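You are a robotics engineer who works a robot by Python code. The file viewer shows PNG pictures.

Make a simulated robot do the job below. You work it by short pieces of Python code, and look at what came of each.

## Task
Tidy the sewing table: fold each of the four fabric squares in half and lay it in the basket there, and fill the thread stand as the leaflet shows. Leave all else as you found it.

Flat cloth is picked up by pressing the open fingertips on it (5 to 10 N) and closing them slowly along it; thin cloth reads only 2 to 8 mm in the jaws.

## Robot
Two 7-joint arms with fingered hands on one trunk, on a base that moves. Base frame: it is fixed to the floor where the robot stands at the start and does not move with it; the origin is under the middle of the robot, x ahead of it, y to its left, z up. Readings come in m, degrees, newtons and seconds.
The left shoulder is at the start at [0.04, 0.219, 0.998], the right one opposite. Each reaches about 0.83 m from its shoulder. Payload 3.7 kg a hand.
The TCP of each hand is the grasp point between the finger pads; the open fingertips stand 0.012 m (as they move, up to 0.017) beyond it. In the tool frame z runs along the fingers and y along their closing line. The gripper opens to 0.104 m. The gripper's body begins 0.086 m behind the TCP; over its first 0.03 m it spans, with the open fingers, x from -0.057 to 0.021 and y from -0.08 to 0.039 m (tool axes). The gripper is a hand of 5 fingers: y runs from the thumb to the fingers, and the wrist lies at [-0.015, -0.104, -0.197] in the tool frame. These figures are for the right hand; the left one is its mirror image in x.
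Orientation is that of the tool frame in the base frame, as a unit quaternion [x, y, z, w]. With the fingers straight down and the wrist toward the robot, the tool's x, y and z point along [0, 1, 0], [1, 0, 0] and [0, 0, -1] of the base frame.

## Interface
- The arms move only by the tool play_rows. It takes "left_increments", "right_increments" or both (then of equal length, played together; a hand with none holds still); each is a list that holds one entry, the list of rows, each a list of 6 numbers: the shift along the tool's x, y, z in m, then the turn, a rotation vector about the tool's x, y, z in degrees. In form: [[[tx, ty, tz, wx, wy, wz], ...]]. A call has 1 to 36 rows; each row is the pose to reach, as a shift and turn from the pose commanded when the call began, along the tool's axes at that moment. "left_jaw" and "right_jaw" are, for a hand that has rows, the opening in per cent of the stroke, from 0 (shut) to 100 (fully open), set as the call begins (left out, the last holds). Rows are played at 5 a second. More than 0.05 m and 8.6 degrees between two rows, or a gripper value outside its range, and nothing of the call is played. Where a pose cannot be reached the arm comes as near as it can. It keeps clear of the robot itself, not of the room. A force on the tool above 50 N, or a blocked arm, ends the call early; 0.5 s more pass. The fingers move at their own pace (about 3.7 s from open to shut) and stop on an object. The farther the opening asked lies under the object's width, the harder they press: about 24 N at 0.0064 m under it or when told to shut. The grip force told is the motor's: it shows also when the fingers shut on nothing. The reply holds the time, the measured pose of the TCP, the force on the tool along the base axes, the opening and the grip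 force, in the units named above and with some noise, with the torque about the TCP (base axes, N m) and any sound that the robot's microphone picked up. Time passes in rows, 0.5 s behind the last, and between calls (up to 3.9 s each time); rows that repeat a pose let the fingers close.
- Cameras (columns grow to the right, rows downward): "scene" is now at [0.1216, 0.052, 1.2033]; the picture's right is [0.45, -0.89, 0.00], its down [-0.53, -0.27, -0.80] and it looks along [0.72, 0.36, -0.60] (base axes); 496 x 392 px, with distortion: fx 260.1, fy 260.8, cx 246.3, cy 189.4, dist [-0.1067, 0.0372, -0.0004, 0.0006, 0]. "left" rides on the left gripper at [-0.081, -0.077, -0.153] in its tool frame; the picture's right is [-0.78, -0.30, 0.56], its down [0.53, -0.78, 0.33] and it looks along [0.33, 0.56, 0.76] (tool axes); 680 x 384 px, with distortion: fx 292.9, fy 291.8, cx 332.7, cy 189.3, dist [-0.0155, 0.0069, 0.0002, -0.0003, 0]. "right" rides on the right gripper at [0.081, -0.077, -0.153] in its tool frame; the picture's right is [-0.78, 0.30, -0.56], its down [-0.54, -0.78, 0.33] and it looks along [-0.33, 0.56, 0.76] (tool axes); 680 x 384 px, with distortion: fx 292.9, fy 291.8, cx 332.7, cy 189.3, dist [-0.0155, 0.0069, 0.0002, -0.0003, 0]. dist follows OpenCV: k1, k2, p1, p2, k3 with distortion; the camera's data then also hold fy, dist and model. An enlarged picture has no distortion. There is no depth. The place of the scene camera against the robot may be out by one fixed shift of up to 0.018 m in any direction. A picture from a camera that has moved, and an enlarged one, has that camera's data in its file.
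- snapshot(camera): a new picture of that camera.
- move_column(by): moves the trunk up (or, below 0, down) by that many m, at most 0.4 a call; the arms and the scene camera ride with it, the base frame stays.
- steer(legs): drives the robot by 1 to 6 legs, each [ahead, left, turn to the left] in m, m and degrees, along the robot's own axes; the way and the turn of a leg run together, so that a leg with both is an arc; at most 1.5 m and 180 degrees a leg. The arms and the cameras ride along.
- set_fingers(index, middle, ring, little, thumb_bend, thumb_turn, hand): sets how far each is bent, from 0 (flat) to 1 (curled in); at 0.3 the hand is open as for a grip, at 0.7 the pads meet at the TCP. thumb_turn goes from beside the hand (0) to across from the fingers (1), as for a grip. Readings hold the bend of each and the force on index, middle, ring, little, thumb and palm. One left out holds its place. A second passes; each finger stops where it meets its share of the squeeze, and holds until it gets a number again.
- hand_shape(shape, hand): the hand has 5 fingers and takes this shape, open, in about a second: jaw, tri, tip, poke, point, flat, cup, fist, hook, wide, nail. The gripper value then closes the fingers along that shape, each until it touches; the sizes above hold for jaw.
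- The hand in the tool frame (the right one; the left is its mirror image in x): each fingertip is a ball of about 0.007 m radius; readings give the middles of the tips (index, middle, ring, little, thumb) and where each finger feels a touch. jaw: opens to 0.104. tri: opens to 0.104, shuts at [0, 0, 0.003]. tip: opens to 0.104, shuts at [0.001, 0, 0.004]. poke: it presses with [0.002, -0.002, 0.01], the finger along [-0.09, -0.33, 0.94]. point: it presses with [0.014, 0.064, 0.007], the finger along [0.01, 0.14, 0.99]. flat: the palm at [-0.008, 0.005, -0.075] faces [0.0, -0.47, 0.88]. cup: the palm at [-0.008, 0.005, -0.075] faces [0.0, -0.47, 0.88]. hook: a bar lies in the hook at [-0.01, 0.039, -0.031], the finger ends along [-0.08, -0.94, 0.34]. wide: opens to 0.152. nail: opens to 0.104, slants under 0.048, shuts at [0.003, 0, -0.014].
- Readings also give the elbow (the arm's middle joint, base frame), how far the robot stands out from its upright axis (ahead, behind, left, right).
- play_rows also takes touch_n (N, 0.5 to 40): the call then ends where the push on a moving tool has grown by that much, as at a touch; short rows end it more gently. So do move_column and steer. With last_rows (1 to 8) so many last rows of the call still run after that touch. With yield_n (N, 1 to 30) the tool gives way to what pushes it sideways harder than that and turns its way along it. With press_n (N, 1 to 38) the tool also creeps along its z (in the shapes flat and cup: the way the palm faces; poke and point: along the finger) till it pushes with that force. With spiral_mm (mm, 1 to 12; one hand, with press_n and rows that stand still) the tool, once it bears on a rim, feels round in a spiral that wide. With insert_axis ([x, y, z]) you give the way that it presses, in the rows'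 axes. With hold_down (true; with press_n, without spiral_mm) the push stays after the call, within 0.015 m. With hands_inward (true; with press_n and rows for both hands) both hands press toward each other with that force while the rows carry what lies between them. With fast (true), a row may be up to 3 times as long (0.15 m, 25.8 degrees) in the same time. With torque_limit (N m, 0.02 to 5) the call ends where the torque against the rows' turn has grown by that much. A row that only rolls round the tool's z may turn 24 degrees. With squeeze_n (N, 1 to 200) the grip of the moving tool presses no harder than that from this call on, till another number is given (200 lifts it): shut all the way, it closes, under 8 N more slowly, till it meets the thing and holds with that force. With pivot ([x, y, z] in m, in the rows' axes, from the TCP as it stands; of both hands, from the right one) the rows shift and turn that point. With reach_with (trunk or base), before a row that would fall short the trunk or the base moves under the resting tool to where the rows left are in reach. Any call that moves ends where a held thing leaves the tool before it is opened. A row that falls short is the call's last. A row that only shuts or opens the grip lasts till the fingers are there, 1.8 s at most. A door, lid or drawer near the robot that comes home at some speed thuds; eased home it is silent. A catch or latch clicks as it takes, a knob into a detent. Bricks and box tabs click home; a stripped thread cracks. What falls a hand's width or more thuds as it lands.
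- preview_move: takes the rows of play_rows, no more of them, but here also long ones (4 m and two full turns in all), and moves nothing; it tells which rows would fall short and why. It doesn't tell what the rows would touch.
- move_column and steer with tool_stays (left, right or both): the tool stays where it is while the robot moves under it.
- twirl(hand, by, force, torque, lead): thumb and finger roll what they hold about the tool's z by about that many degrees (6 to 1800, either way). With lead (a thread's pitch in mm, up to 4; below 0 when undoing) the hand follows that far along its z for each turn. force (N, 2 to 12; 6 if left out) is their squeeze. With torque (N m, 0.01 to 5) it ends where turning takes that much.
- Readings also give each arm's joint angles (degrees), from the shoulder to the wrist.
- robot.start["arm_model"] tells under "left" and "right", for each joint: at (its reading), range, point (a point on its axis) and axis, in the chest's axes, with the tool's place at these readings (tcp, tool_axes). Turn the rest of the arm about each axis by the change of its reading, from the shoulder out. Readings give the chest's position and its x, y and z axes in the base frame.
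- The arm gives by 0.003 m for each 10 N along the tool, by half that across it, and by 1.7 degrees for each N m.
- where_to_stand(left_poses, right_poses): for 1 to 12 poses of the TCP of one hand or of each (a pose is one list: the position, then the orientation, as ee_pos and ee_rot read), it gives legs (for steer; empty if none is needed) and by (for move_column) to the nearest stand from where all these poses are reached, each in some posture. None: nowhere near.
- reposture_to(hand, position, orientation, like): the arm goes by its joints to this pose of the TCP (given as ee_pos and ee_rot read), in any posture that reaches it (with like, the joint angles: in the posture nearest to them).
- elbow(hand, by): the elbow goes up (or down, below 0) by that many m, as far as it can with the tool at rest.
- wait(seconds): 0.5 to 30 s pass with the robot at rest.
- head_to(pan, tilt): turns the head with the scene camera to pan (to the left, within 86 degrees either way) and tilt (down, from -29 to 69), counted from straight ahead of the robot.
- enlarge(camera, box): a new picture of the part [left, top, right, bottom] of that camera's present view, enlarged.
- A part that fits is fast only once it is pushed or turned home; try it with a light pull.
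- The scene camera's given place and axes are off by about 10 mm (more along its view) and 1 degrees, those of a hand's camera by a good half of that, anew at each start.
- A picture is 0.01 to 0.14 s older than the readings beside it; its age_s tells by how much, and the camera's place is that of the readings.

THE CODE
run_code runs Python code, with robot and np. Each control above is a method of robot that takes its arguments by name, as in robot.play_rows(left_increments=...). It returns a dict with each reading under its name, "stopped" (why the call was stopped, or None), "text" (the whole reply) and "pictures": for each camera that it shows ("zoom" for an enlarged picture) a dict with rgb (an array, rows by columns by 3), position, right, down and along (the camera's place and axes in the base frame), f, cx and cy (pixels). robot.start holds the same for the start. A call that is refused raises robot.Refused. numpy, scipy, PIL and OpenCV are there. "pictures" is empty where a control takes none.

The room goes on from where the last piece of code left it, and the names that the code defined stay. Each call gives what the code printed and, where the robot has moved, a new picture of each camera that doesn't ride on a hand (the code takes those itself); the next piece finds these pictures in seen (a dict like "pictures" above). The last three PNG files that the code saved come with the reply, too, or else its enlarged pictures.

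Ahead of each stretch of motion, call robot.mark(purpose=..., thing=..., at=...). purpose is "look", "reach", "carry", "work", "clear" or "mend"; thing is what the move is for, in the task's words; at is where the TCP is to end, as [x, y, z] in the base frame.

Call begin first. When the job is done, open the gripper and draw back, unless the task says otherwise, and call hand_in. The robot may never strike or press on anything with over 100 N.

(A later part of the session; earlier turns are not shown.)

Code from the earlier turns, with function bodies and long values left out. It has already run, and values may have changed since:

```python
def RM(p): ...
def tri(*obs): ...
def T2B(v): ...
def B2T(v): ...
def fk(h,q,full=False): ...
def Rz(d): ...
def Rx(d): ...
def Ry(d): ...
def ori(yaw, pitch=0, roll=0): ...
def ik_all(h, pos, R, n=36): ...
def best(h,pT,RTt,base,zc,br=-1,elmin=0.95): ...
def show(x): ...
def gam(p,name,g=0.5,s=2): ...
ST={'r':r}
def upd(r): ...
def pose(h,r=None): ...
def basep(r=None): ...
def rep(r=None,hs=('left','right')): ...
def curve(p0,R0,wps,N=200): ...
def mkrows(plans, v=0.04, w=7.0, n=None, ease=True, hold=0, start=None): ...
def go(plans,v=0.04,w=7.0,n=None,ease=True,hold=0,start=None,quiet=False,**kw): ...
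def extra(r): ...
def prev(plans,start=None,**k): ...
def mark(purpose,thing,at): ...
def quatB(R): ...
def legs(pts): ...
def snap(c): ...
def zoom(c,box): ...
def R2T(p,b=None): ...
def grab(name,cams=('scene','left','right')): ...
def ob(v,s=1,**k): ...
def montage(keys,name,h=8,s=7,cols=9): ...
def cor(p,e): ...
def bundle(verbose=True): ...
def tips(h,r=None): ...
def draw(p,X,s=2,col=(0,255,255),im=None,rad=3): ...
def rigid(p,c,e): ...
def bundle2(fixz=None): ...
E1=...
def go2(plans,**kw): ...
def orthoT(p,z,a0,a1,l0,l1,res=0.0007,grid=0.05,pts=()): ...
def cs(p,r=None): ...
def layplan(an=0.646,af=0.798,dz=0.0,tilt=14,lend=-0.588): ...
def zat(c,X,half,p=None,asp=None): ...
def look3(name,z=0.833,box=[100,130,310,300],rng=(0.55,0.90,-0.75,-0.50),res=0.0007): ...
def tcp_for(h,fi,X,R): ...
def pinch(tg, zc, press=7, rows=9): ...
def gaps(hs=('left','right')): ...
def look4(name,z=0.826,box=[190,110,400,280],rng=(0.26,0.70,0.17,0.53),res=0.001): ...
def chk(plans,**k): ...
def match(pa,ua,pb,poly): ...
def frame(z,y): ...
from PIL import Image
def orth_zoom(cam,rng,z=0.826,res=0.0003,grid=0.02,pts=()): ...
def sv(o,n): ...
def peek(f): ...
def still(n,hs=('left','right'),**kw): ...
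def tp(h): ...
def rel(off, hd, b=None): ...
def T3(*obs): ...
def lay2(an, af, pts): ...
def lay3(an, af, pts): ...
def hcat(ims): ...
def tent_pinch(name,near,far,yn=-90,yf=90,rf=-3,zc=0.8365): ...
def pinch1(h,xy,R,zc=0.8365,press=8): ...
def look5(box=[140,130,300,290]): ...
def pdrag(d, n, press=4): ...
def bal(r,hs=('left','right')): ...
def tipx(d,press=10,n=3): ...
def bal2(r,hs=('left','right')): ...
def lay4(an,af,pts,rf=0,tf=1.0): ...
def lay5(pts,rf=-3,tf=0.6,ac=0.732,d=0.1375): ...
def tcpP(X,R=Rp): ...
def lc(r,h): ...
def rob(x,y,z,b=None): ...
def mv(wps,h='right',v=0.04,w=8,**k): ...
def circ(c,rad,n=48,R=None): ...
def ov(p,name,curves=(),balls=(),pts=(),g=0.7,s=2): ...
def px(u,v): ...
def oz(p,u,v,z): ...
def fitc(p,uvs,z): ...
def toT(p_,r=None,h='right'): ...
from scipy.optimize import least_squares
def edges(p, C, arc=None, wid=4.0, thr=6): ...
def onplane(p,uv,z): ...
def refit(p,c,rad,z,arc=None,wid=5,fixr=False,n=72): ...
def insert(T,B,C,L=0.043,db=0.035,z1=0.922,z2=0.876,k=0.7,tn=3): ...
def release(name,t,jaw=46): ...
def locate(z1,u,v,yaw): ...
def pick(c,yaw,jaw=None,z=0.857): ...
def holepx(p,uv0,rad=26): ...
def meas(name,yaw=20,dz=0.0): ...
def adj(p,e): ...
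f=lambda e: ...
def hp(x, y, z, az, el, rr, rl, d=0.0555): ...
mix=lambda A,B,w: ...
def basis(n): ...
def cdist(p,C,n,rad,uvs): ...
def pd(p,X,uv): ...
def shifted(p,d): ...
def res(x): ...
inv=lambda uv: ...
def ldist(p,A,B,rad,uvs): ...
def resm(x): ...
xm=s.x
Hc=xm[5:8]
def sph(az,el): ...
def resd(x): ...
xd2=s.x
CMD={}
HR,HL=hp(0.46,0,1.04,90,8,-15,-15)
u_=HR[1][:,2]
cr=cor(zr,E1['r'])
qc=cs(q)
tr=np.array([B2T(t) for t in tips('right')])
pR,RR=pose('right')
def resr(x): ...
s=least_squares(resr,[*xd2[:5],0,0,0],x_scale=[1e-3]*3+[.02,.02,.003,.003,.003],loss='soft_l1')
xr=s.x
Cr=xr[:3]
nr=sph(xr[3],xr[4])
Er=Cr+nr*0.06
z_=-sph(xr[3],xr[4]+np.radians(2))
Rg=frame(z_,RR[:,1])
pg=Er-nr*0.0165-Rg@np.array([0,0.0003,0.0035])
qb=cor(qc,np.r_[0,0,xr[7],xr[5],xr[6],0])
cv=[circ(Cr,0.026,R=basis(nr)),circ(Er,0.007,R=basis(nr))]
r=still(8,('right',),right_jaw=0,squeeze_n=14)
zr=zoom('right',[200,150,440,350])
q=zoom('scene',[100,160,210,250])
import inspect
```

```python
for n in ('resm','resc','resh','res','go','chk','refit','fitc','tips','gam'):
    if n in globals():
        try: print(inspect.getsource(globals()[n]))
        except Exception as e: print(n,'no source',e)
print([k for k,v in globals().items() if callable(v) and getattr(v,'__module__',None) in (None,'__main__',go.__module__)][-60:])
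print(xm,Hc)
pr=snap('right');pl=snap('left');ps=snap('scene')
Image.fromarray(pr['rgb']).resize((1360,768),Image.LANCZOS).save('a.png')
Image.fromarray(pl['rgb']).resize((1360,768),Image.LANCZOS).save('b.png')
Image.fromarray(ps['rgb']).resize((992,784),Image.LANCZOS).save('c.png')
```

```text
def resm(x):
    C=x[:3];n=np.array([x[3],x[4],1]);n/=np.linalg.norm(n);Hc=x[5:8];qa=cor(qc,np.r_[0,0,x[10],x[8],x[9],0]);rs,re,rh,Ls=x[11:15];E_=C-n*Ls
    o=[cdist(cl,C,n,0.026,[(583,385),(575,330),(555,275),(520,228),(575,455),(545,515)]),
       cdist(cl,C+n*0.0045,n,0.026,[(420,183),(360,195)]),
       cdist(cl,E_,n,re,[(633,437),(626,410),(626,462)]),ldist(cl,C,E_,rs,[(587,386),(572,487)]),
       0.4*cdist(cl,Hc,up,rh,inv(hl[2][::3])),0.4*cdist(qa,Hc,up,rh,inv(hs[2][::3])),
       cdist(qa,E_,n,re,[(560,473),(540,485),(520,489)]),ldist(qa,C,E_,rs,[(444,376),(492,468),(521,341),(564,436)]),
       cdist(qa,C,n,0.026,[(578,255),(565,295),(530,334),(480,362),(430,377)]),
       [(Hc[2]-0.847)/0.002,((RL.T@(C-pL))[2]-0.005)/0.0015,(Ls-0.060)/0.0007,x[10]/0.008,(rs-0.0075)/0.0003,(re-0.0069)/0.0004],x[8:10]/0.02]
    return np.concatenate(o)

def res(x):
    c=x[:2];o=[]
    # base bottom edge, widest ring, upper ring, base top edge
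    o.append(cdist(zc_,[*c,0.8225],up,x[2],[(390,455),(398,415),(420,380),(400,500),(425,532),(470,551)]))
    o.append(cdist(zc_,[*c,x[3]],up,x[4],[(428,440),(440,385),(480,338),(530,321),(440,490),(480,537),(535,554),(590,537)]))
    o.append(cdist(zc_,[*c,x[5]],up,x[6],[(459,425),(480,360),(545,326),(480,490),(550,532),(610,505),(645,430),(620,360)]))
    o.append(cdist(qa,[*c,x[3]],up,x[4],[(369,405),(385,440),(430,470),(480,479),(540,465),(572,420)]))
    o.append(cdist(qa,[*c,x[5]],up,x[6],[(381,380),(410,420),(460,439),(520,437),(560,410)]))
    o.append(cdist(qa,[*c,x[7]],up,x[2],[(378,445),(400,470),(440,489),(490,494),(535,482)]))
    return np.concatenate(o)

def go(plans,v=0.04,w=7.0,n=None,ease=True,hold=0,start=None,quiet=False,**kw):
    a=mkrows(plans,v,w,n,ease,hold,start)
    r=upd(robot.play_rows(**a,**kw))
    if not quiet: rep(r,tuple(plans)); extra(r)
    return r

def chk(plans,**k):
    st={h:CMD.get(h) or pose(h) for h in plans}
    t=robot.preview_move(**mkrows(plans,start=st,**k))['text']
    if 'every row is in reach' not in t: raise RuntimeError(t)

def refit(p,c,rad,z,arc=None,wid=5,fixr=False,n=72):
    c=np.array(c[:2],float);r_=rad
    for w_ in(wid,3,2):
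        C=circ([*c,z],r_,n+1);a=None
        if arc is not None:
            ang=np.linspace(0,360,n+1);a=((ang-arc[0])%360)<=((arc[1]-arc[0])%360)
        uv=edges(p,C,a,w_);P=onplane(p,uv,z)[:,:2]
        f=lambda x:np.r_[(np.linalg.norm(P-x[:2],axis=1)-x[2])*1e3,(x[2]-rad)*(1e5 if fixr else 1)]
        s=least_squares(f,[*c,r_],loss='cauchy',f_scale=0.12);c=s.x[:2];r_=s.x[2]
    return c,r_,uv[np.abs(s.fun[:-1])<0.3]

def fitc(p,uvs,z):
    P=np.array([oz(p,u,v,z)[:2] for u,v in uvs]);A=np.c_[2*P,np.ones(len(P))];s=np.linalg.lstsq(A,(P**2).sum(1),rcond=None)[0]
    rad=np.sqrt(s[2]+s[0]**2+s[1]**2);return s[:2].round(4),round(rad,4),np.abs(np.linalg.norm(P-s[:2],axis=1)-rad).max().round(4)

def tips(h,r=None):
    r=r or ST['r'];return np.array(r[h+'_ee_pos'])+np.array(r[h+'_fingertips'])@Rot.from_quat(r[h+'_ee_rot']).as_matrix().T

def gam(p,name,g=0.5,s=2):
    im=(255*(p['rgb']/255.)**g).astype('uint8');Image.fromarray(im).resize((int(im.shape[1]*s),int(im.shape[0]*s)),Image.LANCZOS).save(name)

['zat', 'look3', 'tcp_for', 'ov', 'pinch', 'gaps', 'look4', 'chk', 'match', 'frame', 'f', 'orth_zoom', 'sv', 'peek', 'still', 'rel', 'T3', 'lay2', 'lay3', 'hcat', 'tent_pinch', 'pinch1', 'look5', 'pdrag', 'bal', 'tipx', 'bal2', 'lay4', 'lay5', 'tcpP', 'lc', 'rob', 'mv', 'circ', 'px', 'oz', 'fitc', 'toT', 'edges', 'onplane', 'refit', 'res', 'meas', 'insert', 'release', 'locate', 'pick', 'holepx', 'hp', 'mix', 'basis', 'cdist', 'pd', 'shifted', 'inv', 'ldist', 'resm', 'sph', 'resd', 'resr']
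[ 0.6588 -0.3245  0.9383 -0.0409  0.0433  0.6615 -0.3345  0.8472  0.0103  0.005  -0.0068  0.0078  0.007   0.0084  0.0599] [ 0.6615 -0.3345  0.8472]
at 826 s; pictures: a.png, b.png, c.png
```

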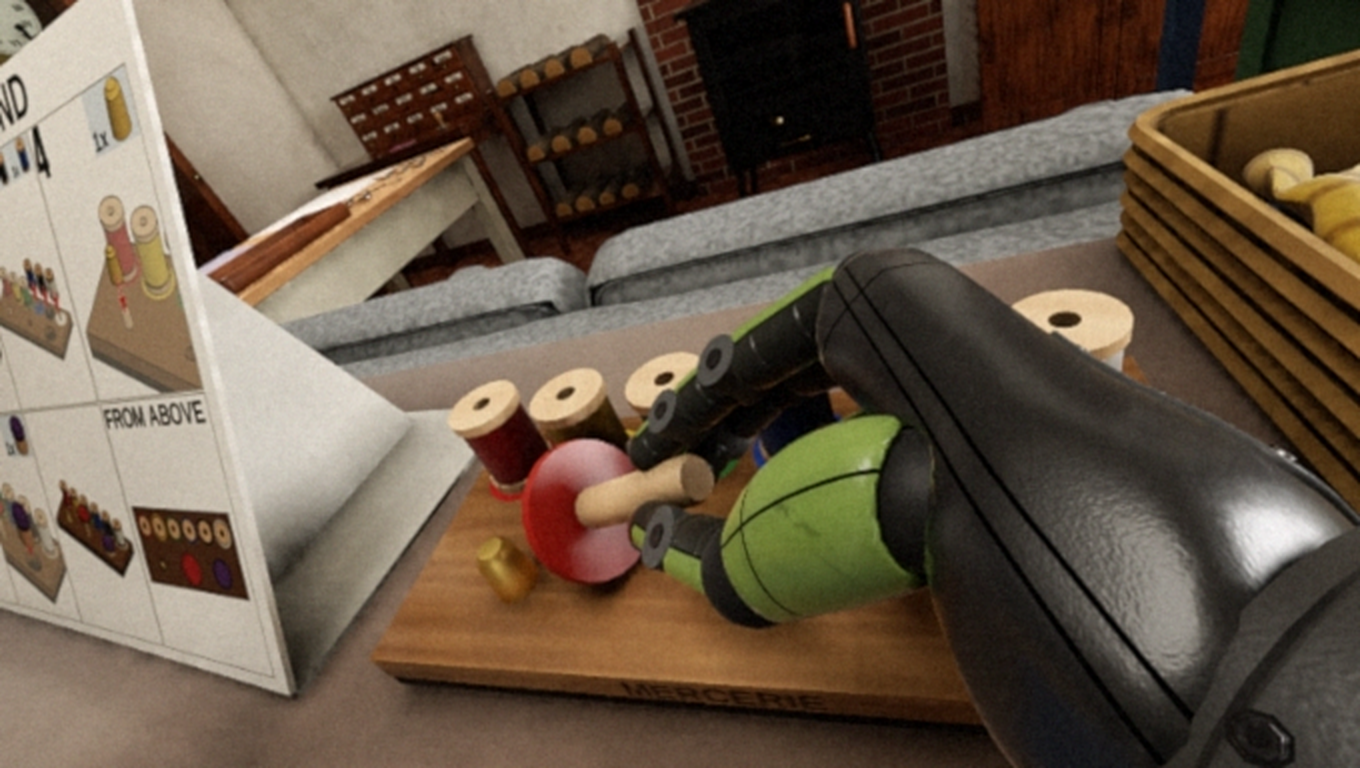

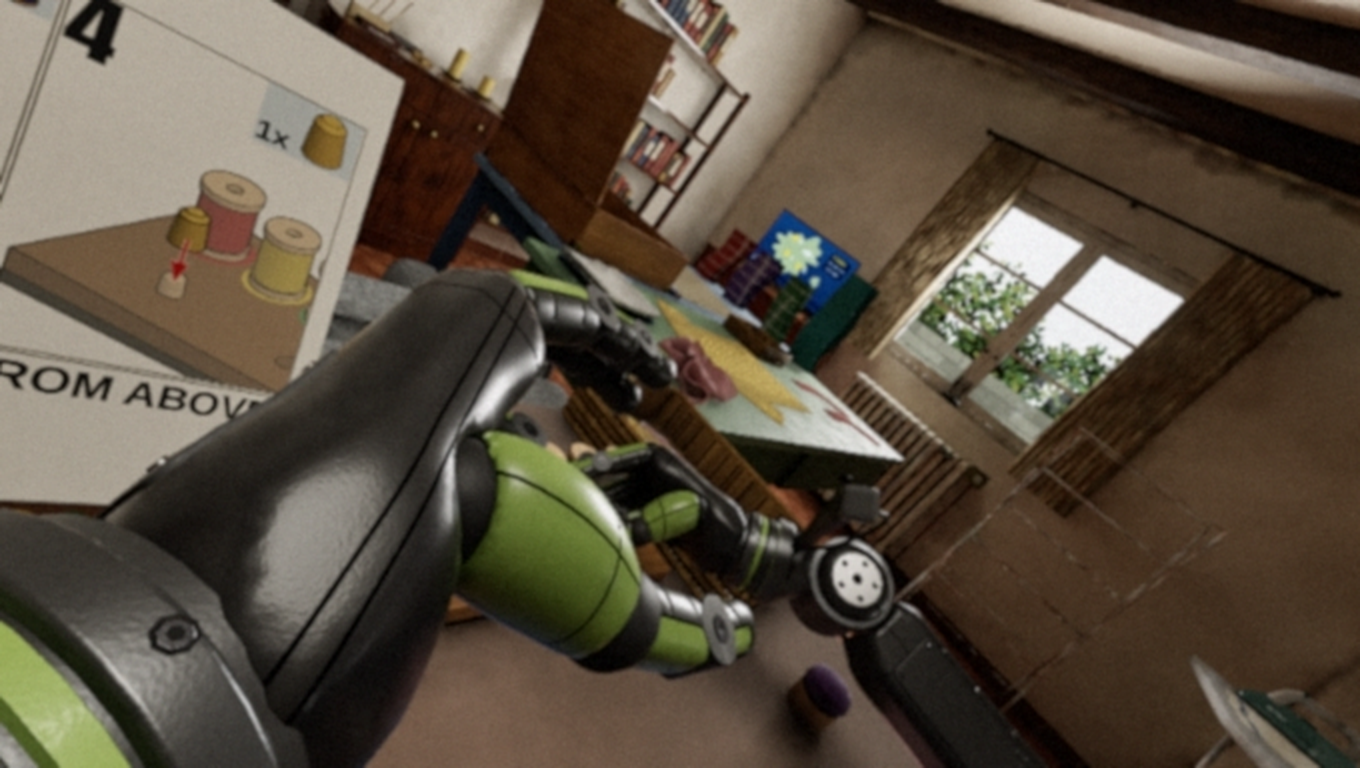

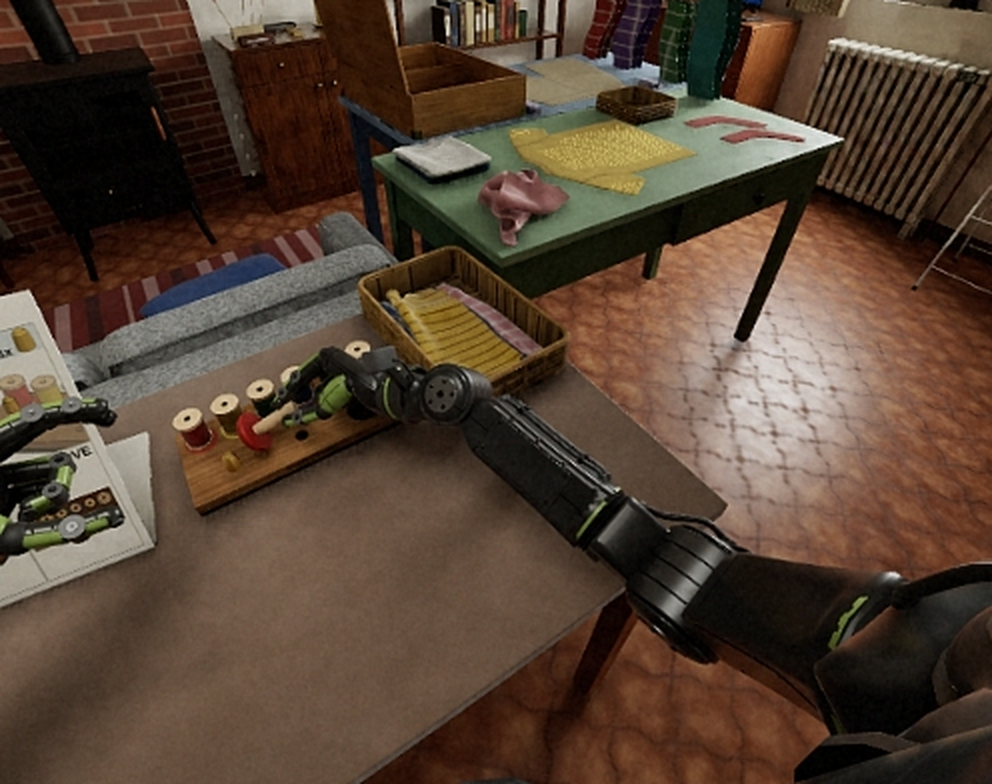

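```python
rep(hs=('right',))
p,R=pose('right');CMD['right']=None
mark('mend','darning mushroom',HR[0])
r=mv([(p+[0,-0.002,0.035],R),(p+[-0.04,0.0,0.09],mix(R,HR[1],0.45)),HR],v=0.022,w=5)
pr=zoom('right',[200,150,440,350]);pl=zoom('left',[230,140,470,340])
gam(pr,'a.png',0.7);gam(pl,'b.png',0.7)
```

```text
t 825.9 stopped None base [ 0.0596 -0.2332 -6.    ] chest 1.2031
  right [ 0.6638 -0.3256  0.8949] zax [ 0.252  0.843 -0.475] yaw 8.7 F [-0.1  0.9  1.3] w 0.0052 ff [7.5, 4.7, 0.0, 0.0, 10.0, 0.0] q [ 27  13 -22  76  67 -33  15]
t 828.8 stopped None base [ 0.0596 -0.2332 -6.    ] chest 1.2027
  right [ 0.5146 -0.3085  1.037 ] zax [0.106 0.984 0.14 ] yaw 111.9 F [ 0.8  1.5 -1.1] w 0.0052 ff [6.7, 5.3, 0.1, 0.0, 10.2, 0.0] q [  5  12 -11 106 105 -37   3]
   > right joints allow a turn about the tool's z of: [200.0, -160.0]
at 829 s; pictures: scene, a.png, b.png
```

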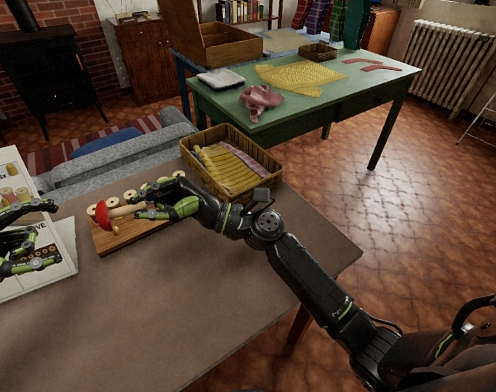

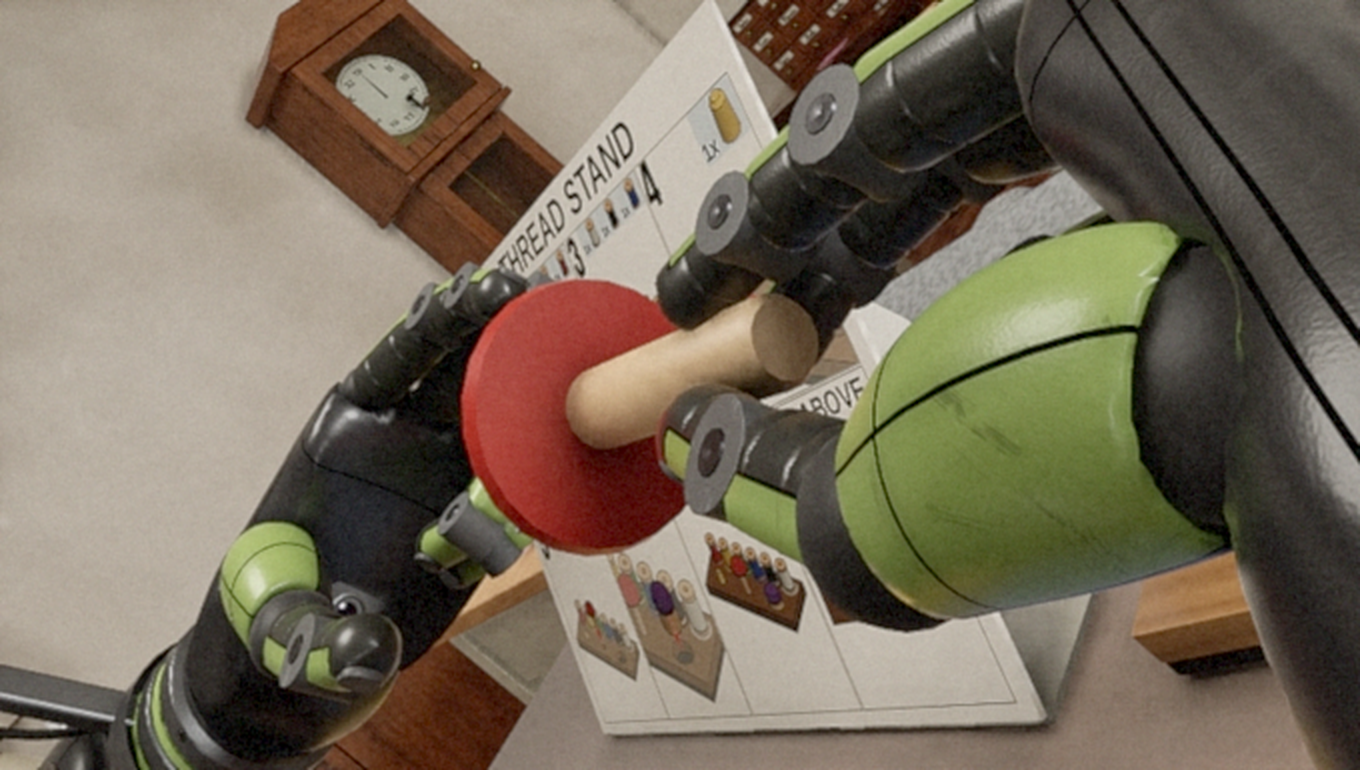

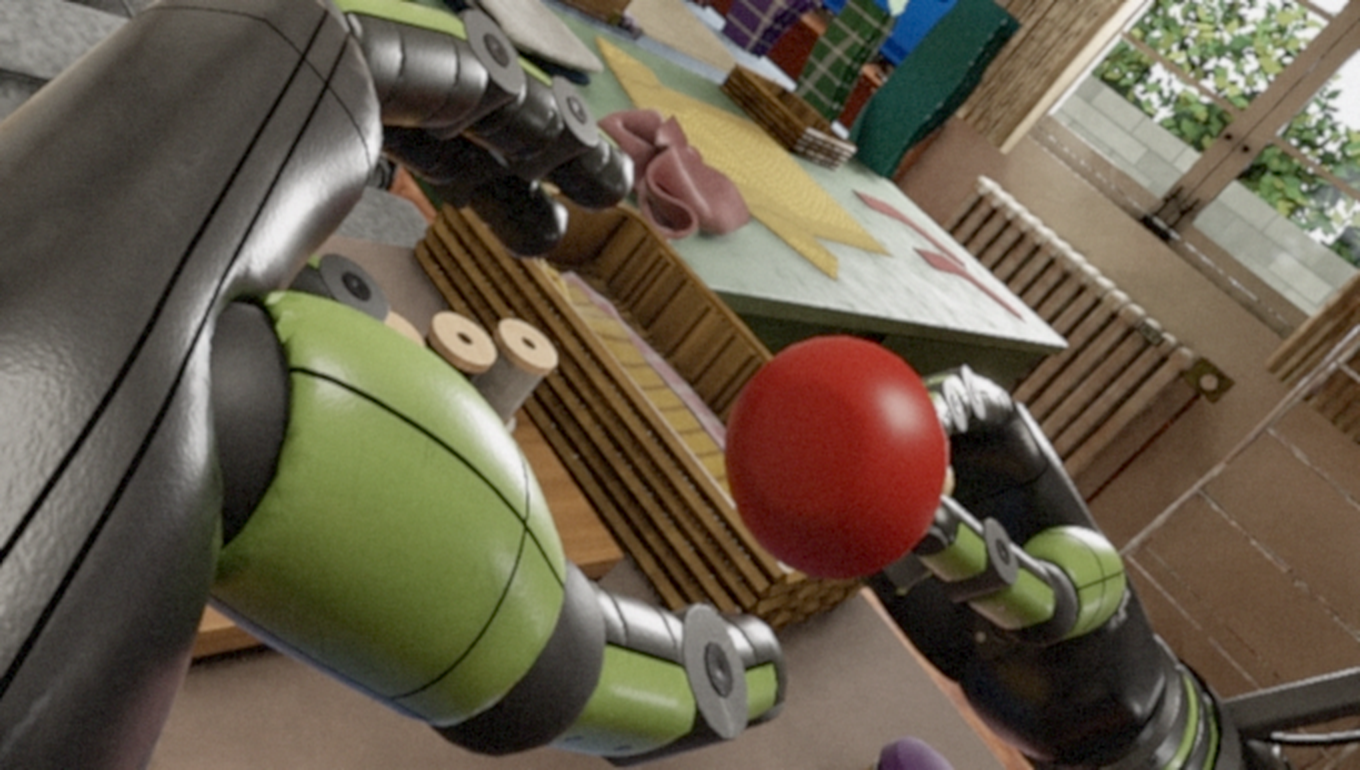

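```python
pz=zoom('scene',[80,185,150,245]);gam(pz,'c.png',0.7)
print(pz['rgb'].shape,pr['rgb'].shape)
cr=cor(pr,E1['r']);cl=cor(pl,E1['l']);qc=cs(pz)
qs=cor(qc,np.r_[0,0,xm[10],xm[8],xm[9],0])
pR,RR=pose('right');pL,RL=pose('left')
def resq(x):
    C=x[:3];n=sph(x[3],x[4]);dl=x[5:8];E_=C-n*0.060;cl_=shifted(cl,dl)
    o=[cdist(cr,C,n,0.026,[(472,400),(480,460),(505,510),(550,545),(600,553),(650,540),(490,340),(530,295),(580,280),(630,287)]),
       cdist(cr,C,n,0.0078,[(566,408),(578,378),(580,438),(605,448)]),
       cdist(cr,E_,n,0.0072,[(752,335),(765,298),(800,302),(817,340),(800,381),(770,372)]),
       ldist(cr,C,E_,0.0078,[(600,364),(660,335),(640,442)]),
       cdist(cl_,C+n*0.0045,n,0.026,[(946,450),(935,395),(905,357),(930,525),(890,567),(840,578)]),
       (dl-[0.0005,-0.001,-0.003])/0.0015]
    return np.concatenate(o)
s=least_squares(resq,[*(pR+RR[:,2]*0.05),np.radians(84),0.14,0,0,0]);x=s.x;print(x.round(4),s.fun.round(1))
Cm=x[:3];nm=sph(x[3],x[4]);print('in right tool',RR.T@(Cm-pR),RR.T@nm)
def mush(C,n): return [circ(C,0.026,60,basis(n)),circ(C+n*0.0045,0.026,60,basis(n)),circ(C,0.0078,30,basis(n)),circ(C-n*0.06,0.0072,30,basis(n))]
ov(cr,'a.png',mush(Cm,nm));ov(shifted(cl,x[5:8]),'b.png',mush(Cm,nm));ov(shifted(qs,x[5:8]),'c.png',mush(Cm,nm))
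```

```text
(388, 496, 3) (385, 680, 3)
[ 0.5163 -0.2619  1.043   1.5015  0.1274 -0.0027 -0.0025 -0.0027] [ 0.3  0.8  2.4  2.3  0.5  0.4 -0.6  0.2  0.1  1.6 -1.4 -0.7 -2.1 -1.5 -1.9 -1.3 -0.9 -2.6 -0.9 -1.4  0.6  1.3  0.8 -1.9  0.5  1.5 -0.5  1.1  0.1 -2.1 -1.
  0.2]
in right tool [ 0.0003 -0.0034  0.0468] [-0.0026 -0.0399  0.9992]
at 829 s; pictures: a.png, b.png, c.png
```

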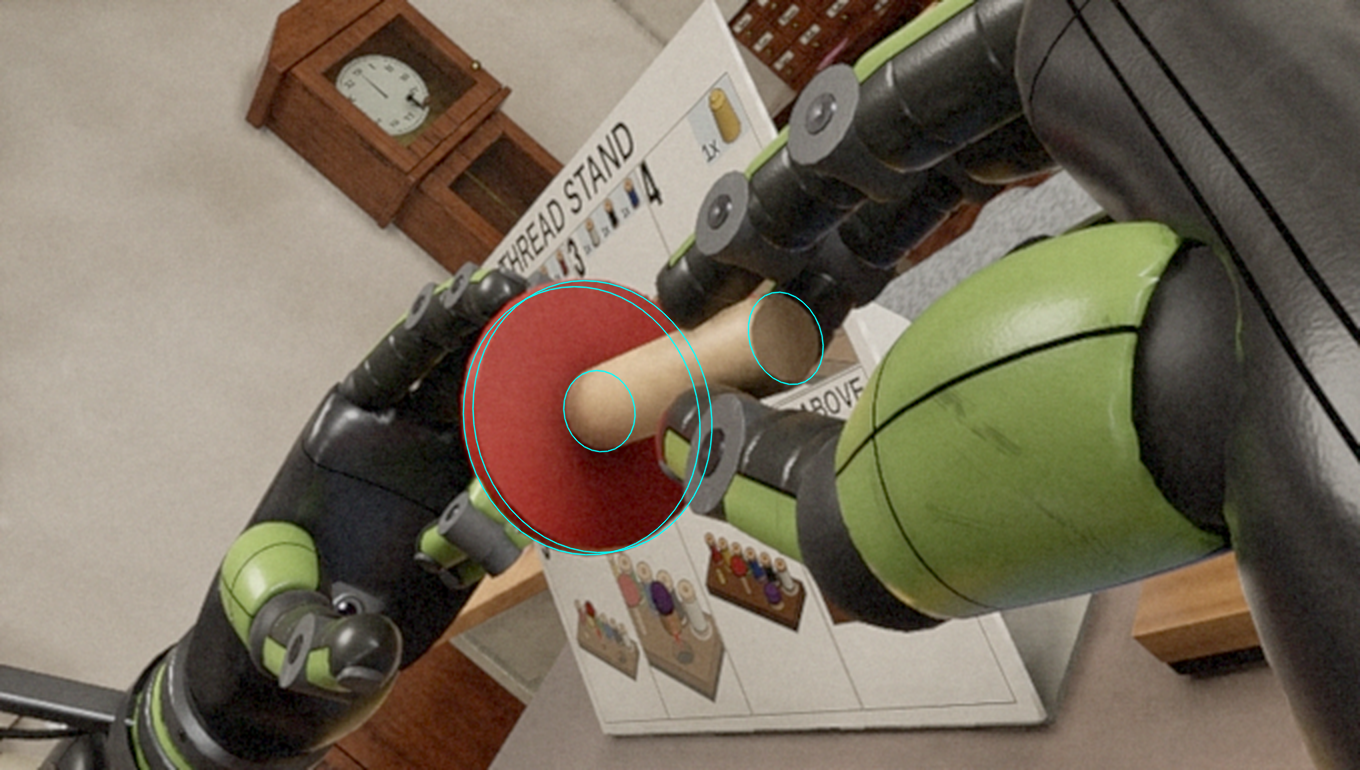

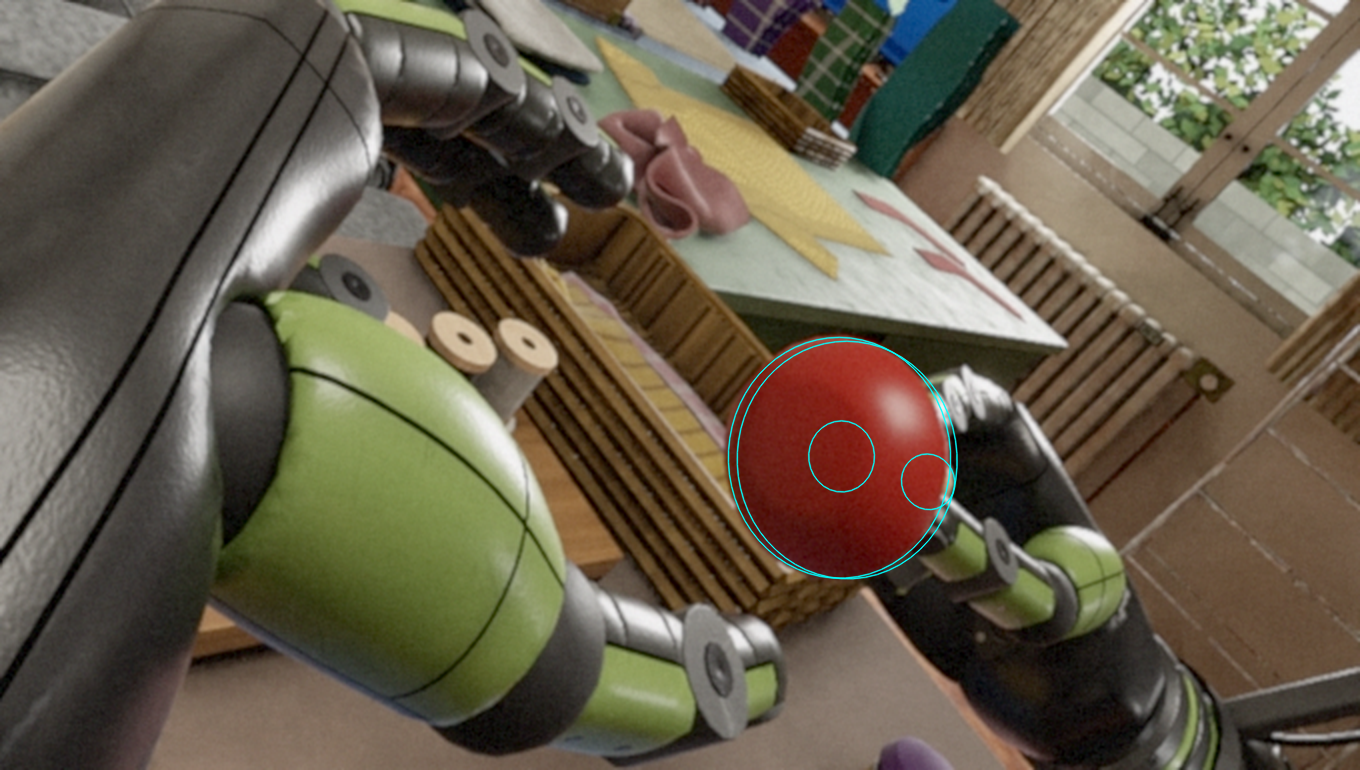

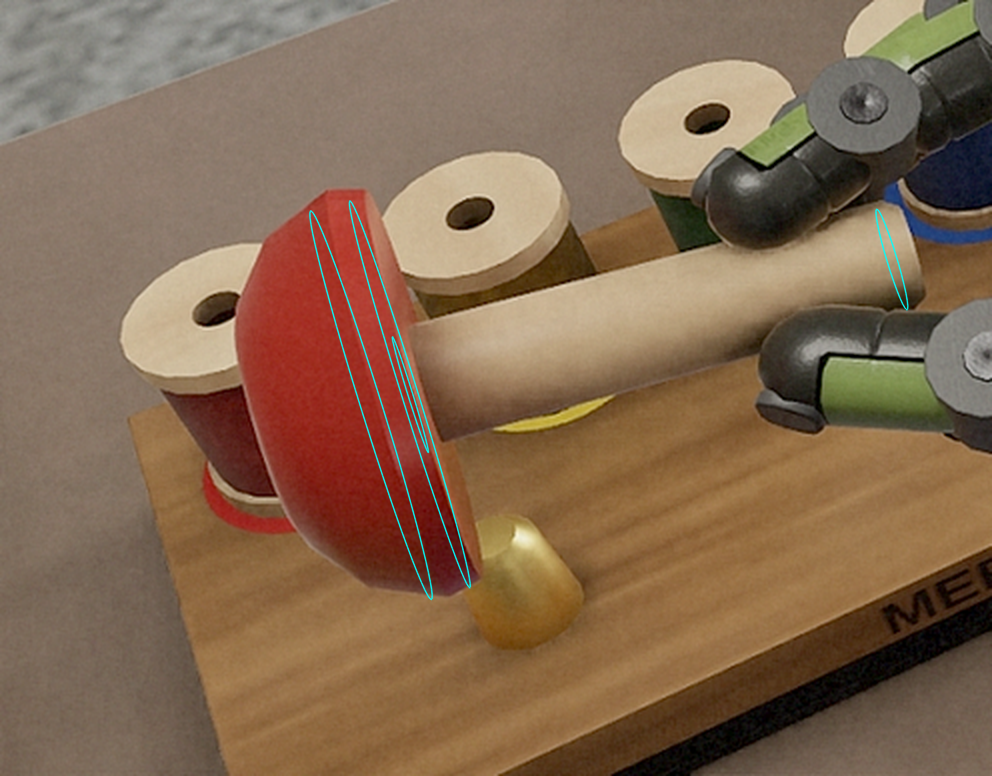

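```python
def resq2(x):
    C=x[:3];n=sph(x[3],x[4]);dl=x[5:8];E_=C-n*0.060;q_=shifted(qs,dl+x[8:11])
    o=[resq(x[:8]),0.5*pd(q_,C,(423,381)),0.5*pd(q_,E_,(907,252)),0.5*ldist(q_,C,E_,0.0078,[(415,323),(443,440),(690,251),(755,356)]),x[8:11]/0.001]
    return np.concatenate(o)
s=least_squares(resq2,np.r_[x,0,0,0]);x2=s.x;print(x2.round(4),s.fun.round(1))
Cm=x2[:3];nm=sph(x2[3],x2[4]);dl=x2[5:8]
Rn=frame(-nm,RL[:,1]);pn=(Cm-dl)-Rn@[0,0.0006,0.0052];print(pn,Rn)
print(np.array(ST['r']['left_fingertips']))
```

```text
[ 0.5161 -0.2623  1.043   1.4981  0.1268 -0.0031 -0.0016 -0.0024 -0.0003  0.0006 -0.0004] [ 0.3  0.8  2.3  2.3  0.4  0.3 -0.6  0.  -0.1  1.2 -1.3 -0.8 -1.9 -1.5 -2.  -1.2 -0.9 -2.7 -1.2 -1.6  0.6  1.3  0.8 -2.1  0.4  1.5 -0.5  1.2  0.4 -2.4 -0.4
  0.4  0.5  0.9 -0.6 -0.3  0.3 -0.4 -0.2  0.7 -0.3  0.6 -0.4]
[ 0.519  -0.2556  1.0459] [[ 0.2701  0.9601 -0.072 ]
 [ 0.1027 -0.1031 -0.9894]
 [-0.9574  0.2598 -0.1264]]
[[-0.008   0.0448  0.0042]
 [ 0.0086  0.0452  0.0032]
 [ 0.0246 -0.007  -0.0551]
 [ 0.0364 -0.008  -0.0633]
 [ 0.     -0.0466  0.0031]]
at 829 s; pictures: none, as the robot has not moved
```

```python
mark('mend','darning mushroom',pn)
r=mv([(pn+nm*0.03,Rn),(pn,Rn)],'left',v=0.012,w=4,left_jaw=68)
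rep(hs=('right',));print(np.array(r['left_fingertips']))
pz=zoom('scene',[60,175,150,250]);gam(pz,'c.png',0.7)
pr=zoom('right',[200,150,440,350]);pl=zoom('left',[230,140,470,340])
gam(pr,'a.png',0.7);gam(pl,'b.png',0.7)
```

```text
t 830.9 stopped None base [ 0.0596 -0.2332 -6.    ] chest 1.2025
  left [ 0.5189 -0.2559  1.0457] zax [-0.074 -0.99  -0.123] yaw -70.3 F [-0.1  0.3  0. ] w 0.0712 ff [0.0, 0.0, 0.0, 0.0, 0.0, 0.1] q [ 10  23 -16 115  80 -34  28]
   > left joints allow a turn about the tool's z of: [0.0, -150.0]
t 830.9 stopped None base [ 0.0596 -0.2332 -6.    ] chest 1.2025
  right [ 0.5145 -0.3092  1.0367] zax [0.105 0.985 0.14 ] yaw 111.9 F [ 0.6  1.5 -1.4] w 0.0044 ff [6.0, 4.4, 0.1, 0.0, 9.4, 0.1] q [  5  12 -11 106 105 -37   3]
[[-0.0092  0.0425  0.0033]
 [ 0.009   0.042   0.0037]
 [ 0.0246 -0.007  -0.0551]
 [ 0.0364 -0.008  -0.0633]
 [ 0.0003 -0.043   0.0032]]
at 831 s; pictures: scene, c.png, a.png, b.png
```

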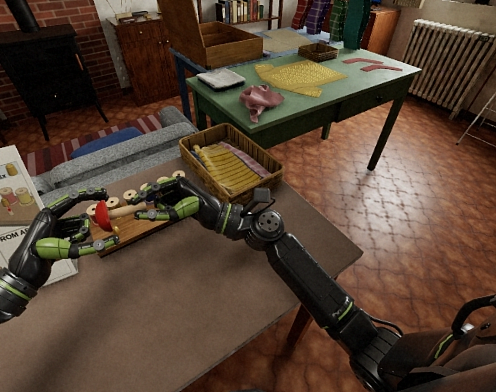

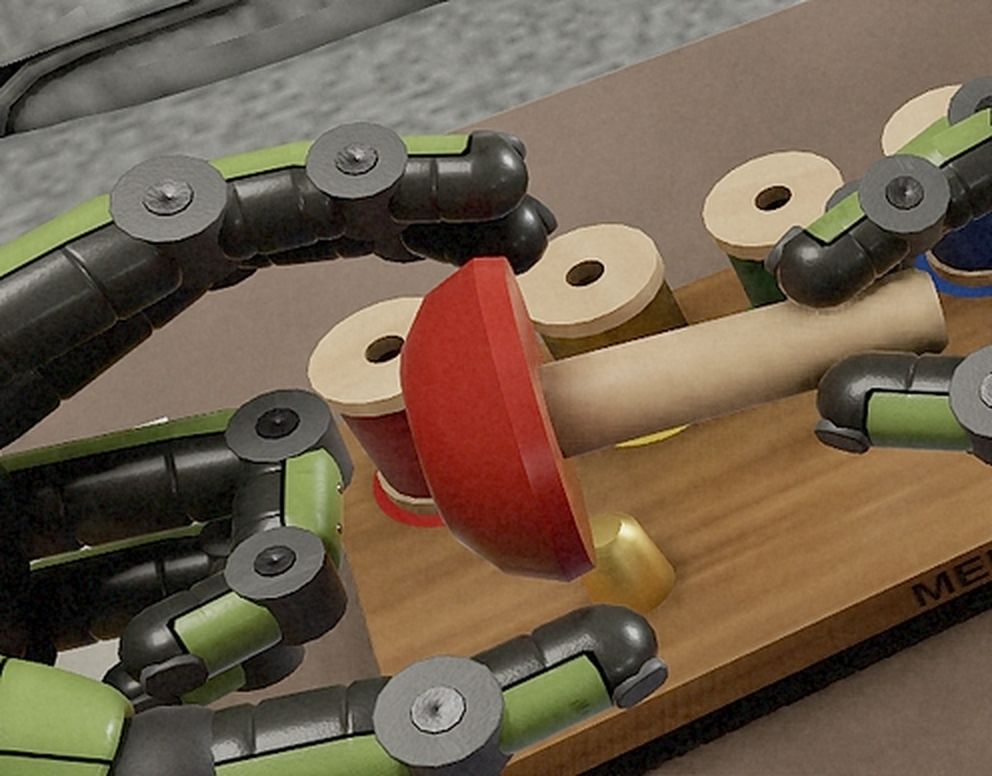

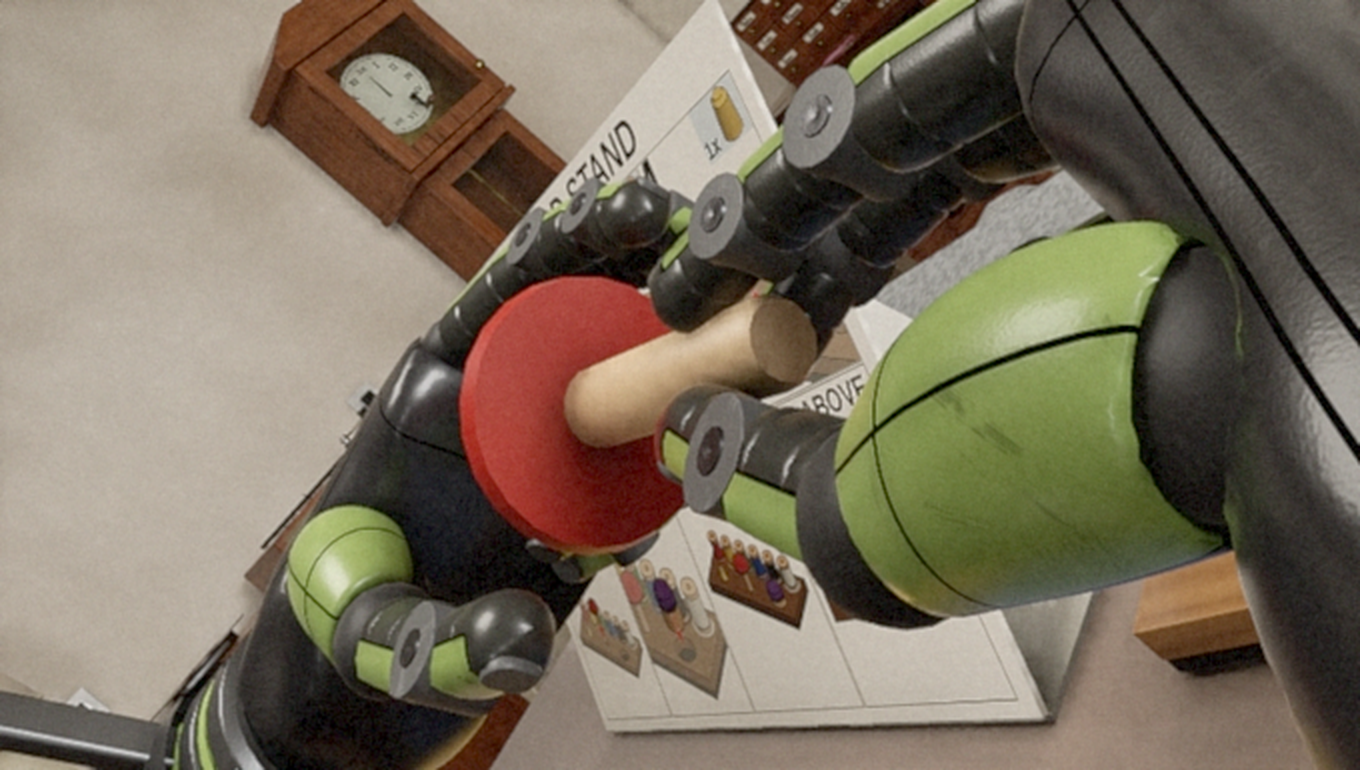

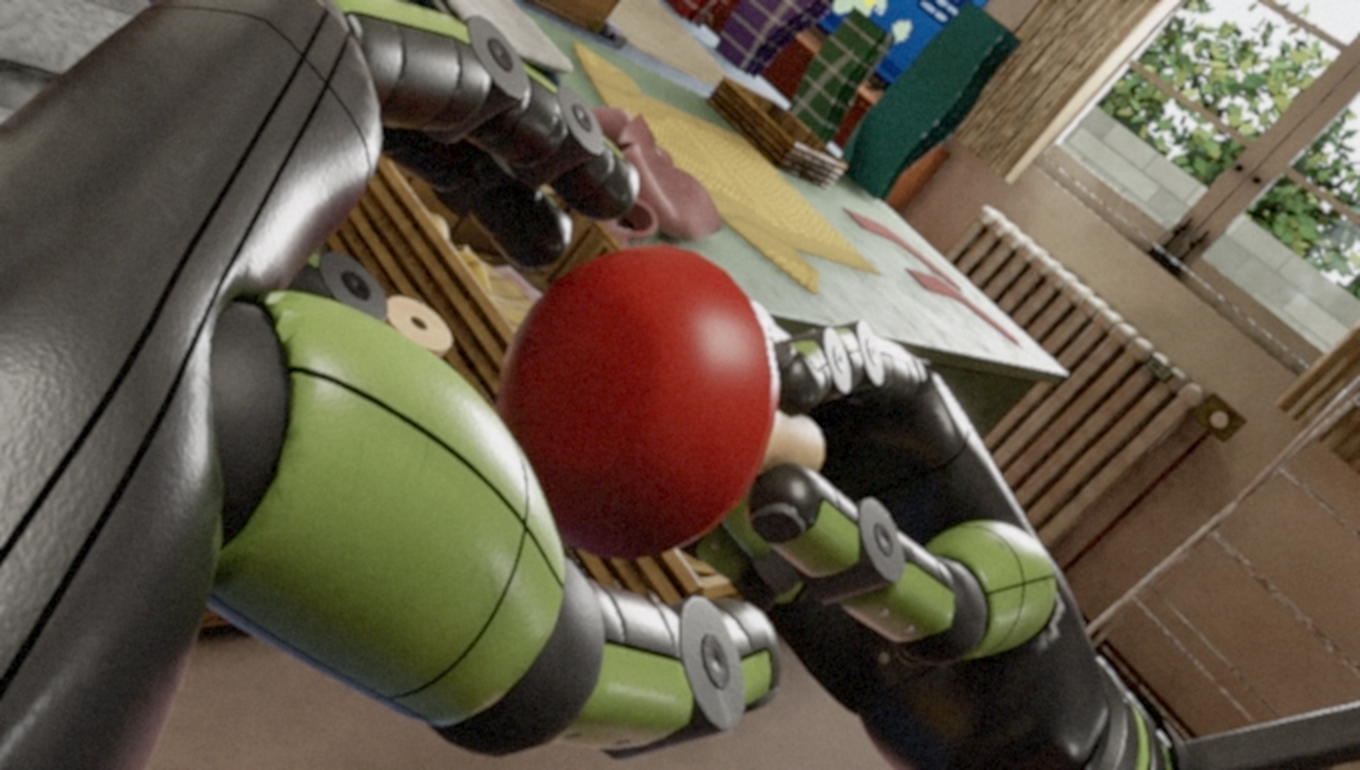

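```python
qs=cor(cs(pz),np.r_[0,0,xm[10],xm[8],xm[9],0]);cr=cor(pr,E1['r']);cl=cor(pl,E1['l'])
pL,RL=pose('left');pR,RR=pose('right')
tl=tips('left')[[0,1,4]];tr=tips('right')[[0,1,4]]
Cl=Cm-dl+(pR-[0.5146,-0.3085,1.037]);print('cap in left tool',RL.T@(Cl-pL))
ov(qs,'c.png',mush(Cl,nm),balls=[(t,0.007) for t in tl])
ov(shifted(cr,-dl),'a.png',mush(Cl,nm),balls=[(t,0.007) for t in tl])
ov(cl,'b.png',mush(Cl,nm),balls=[(t,0.007) for t in tl])
```

```text
cap in left tool [0.0001 0.0006 0.0055]
at 831 s; pictures: c.png, a.png, b.png
```

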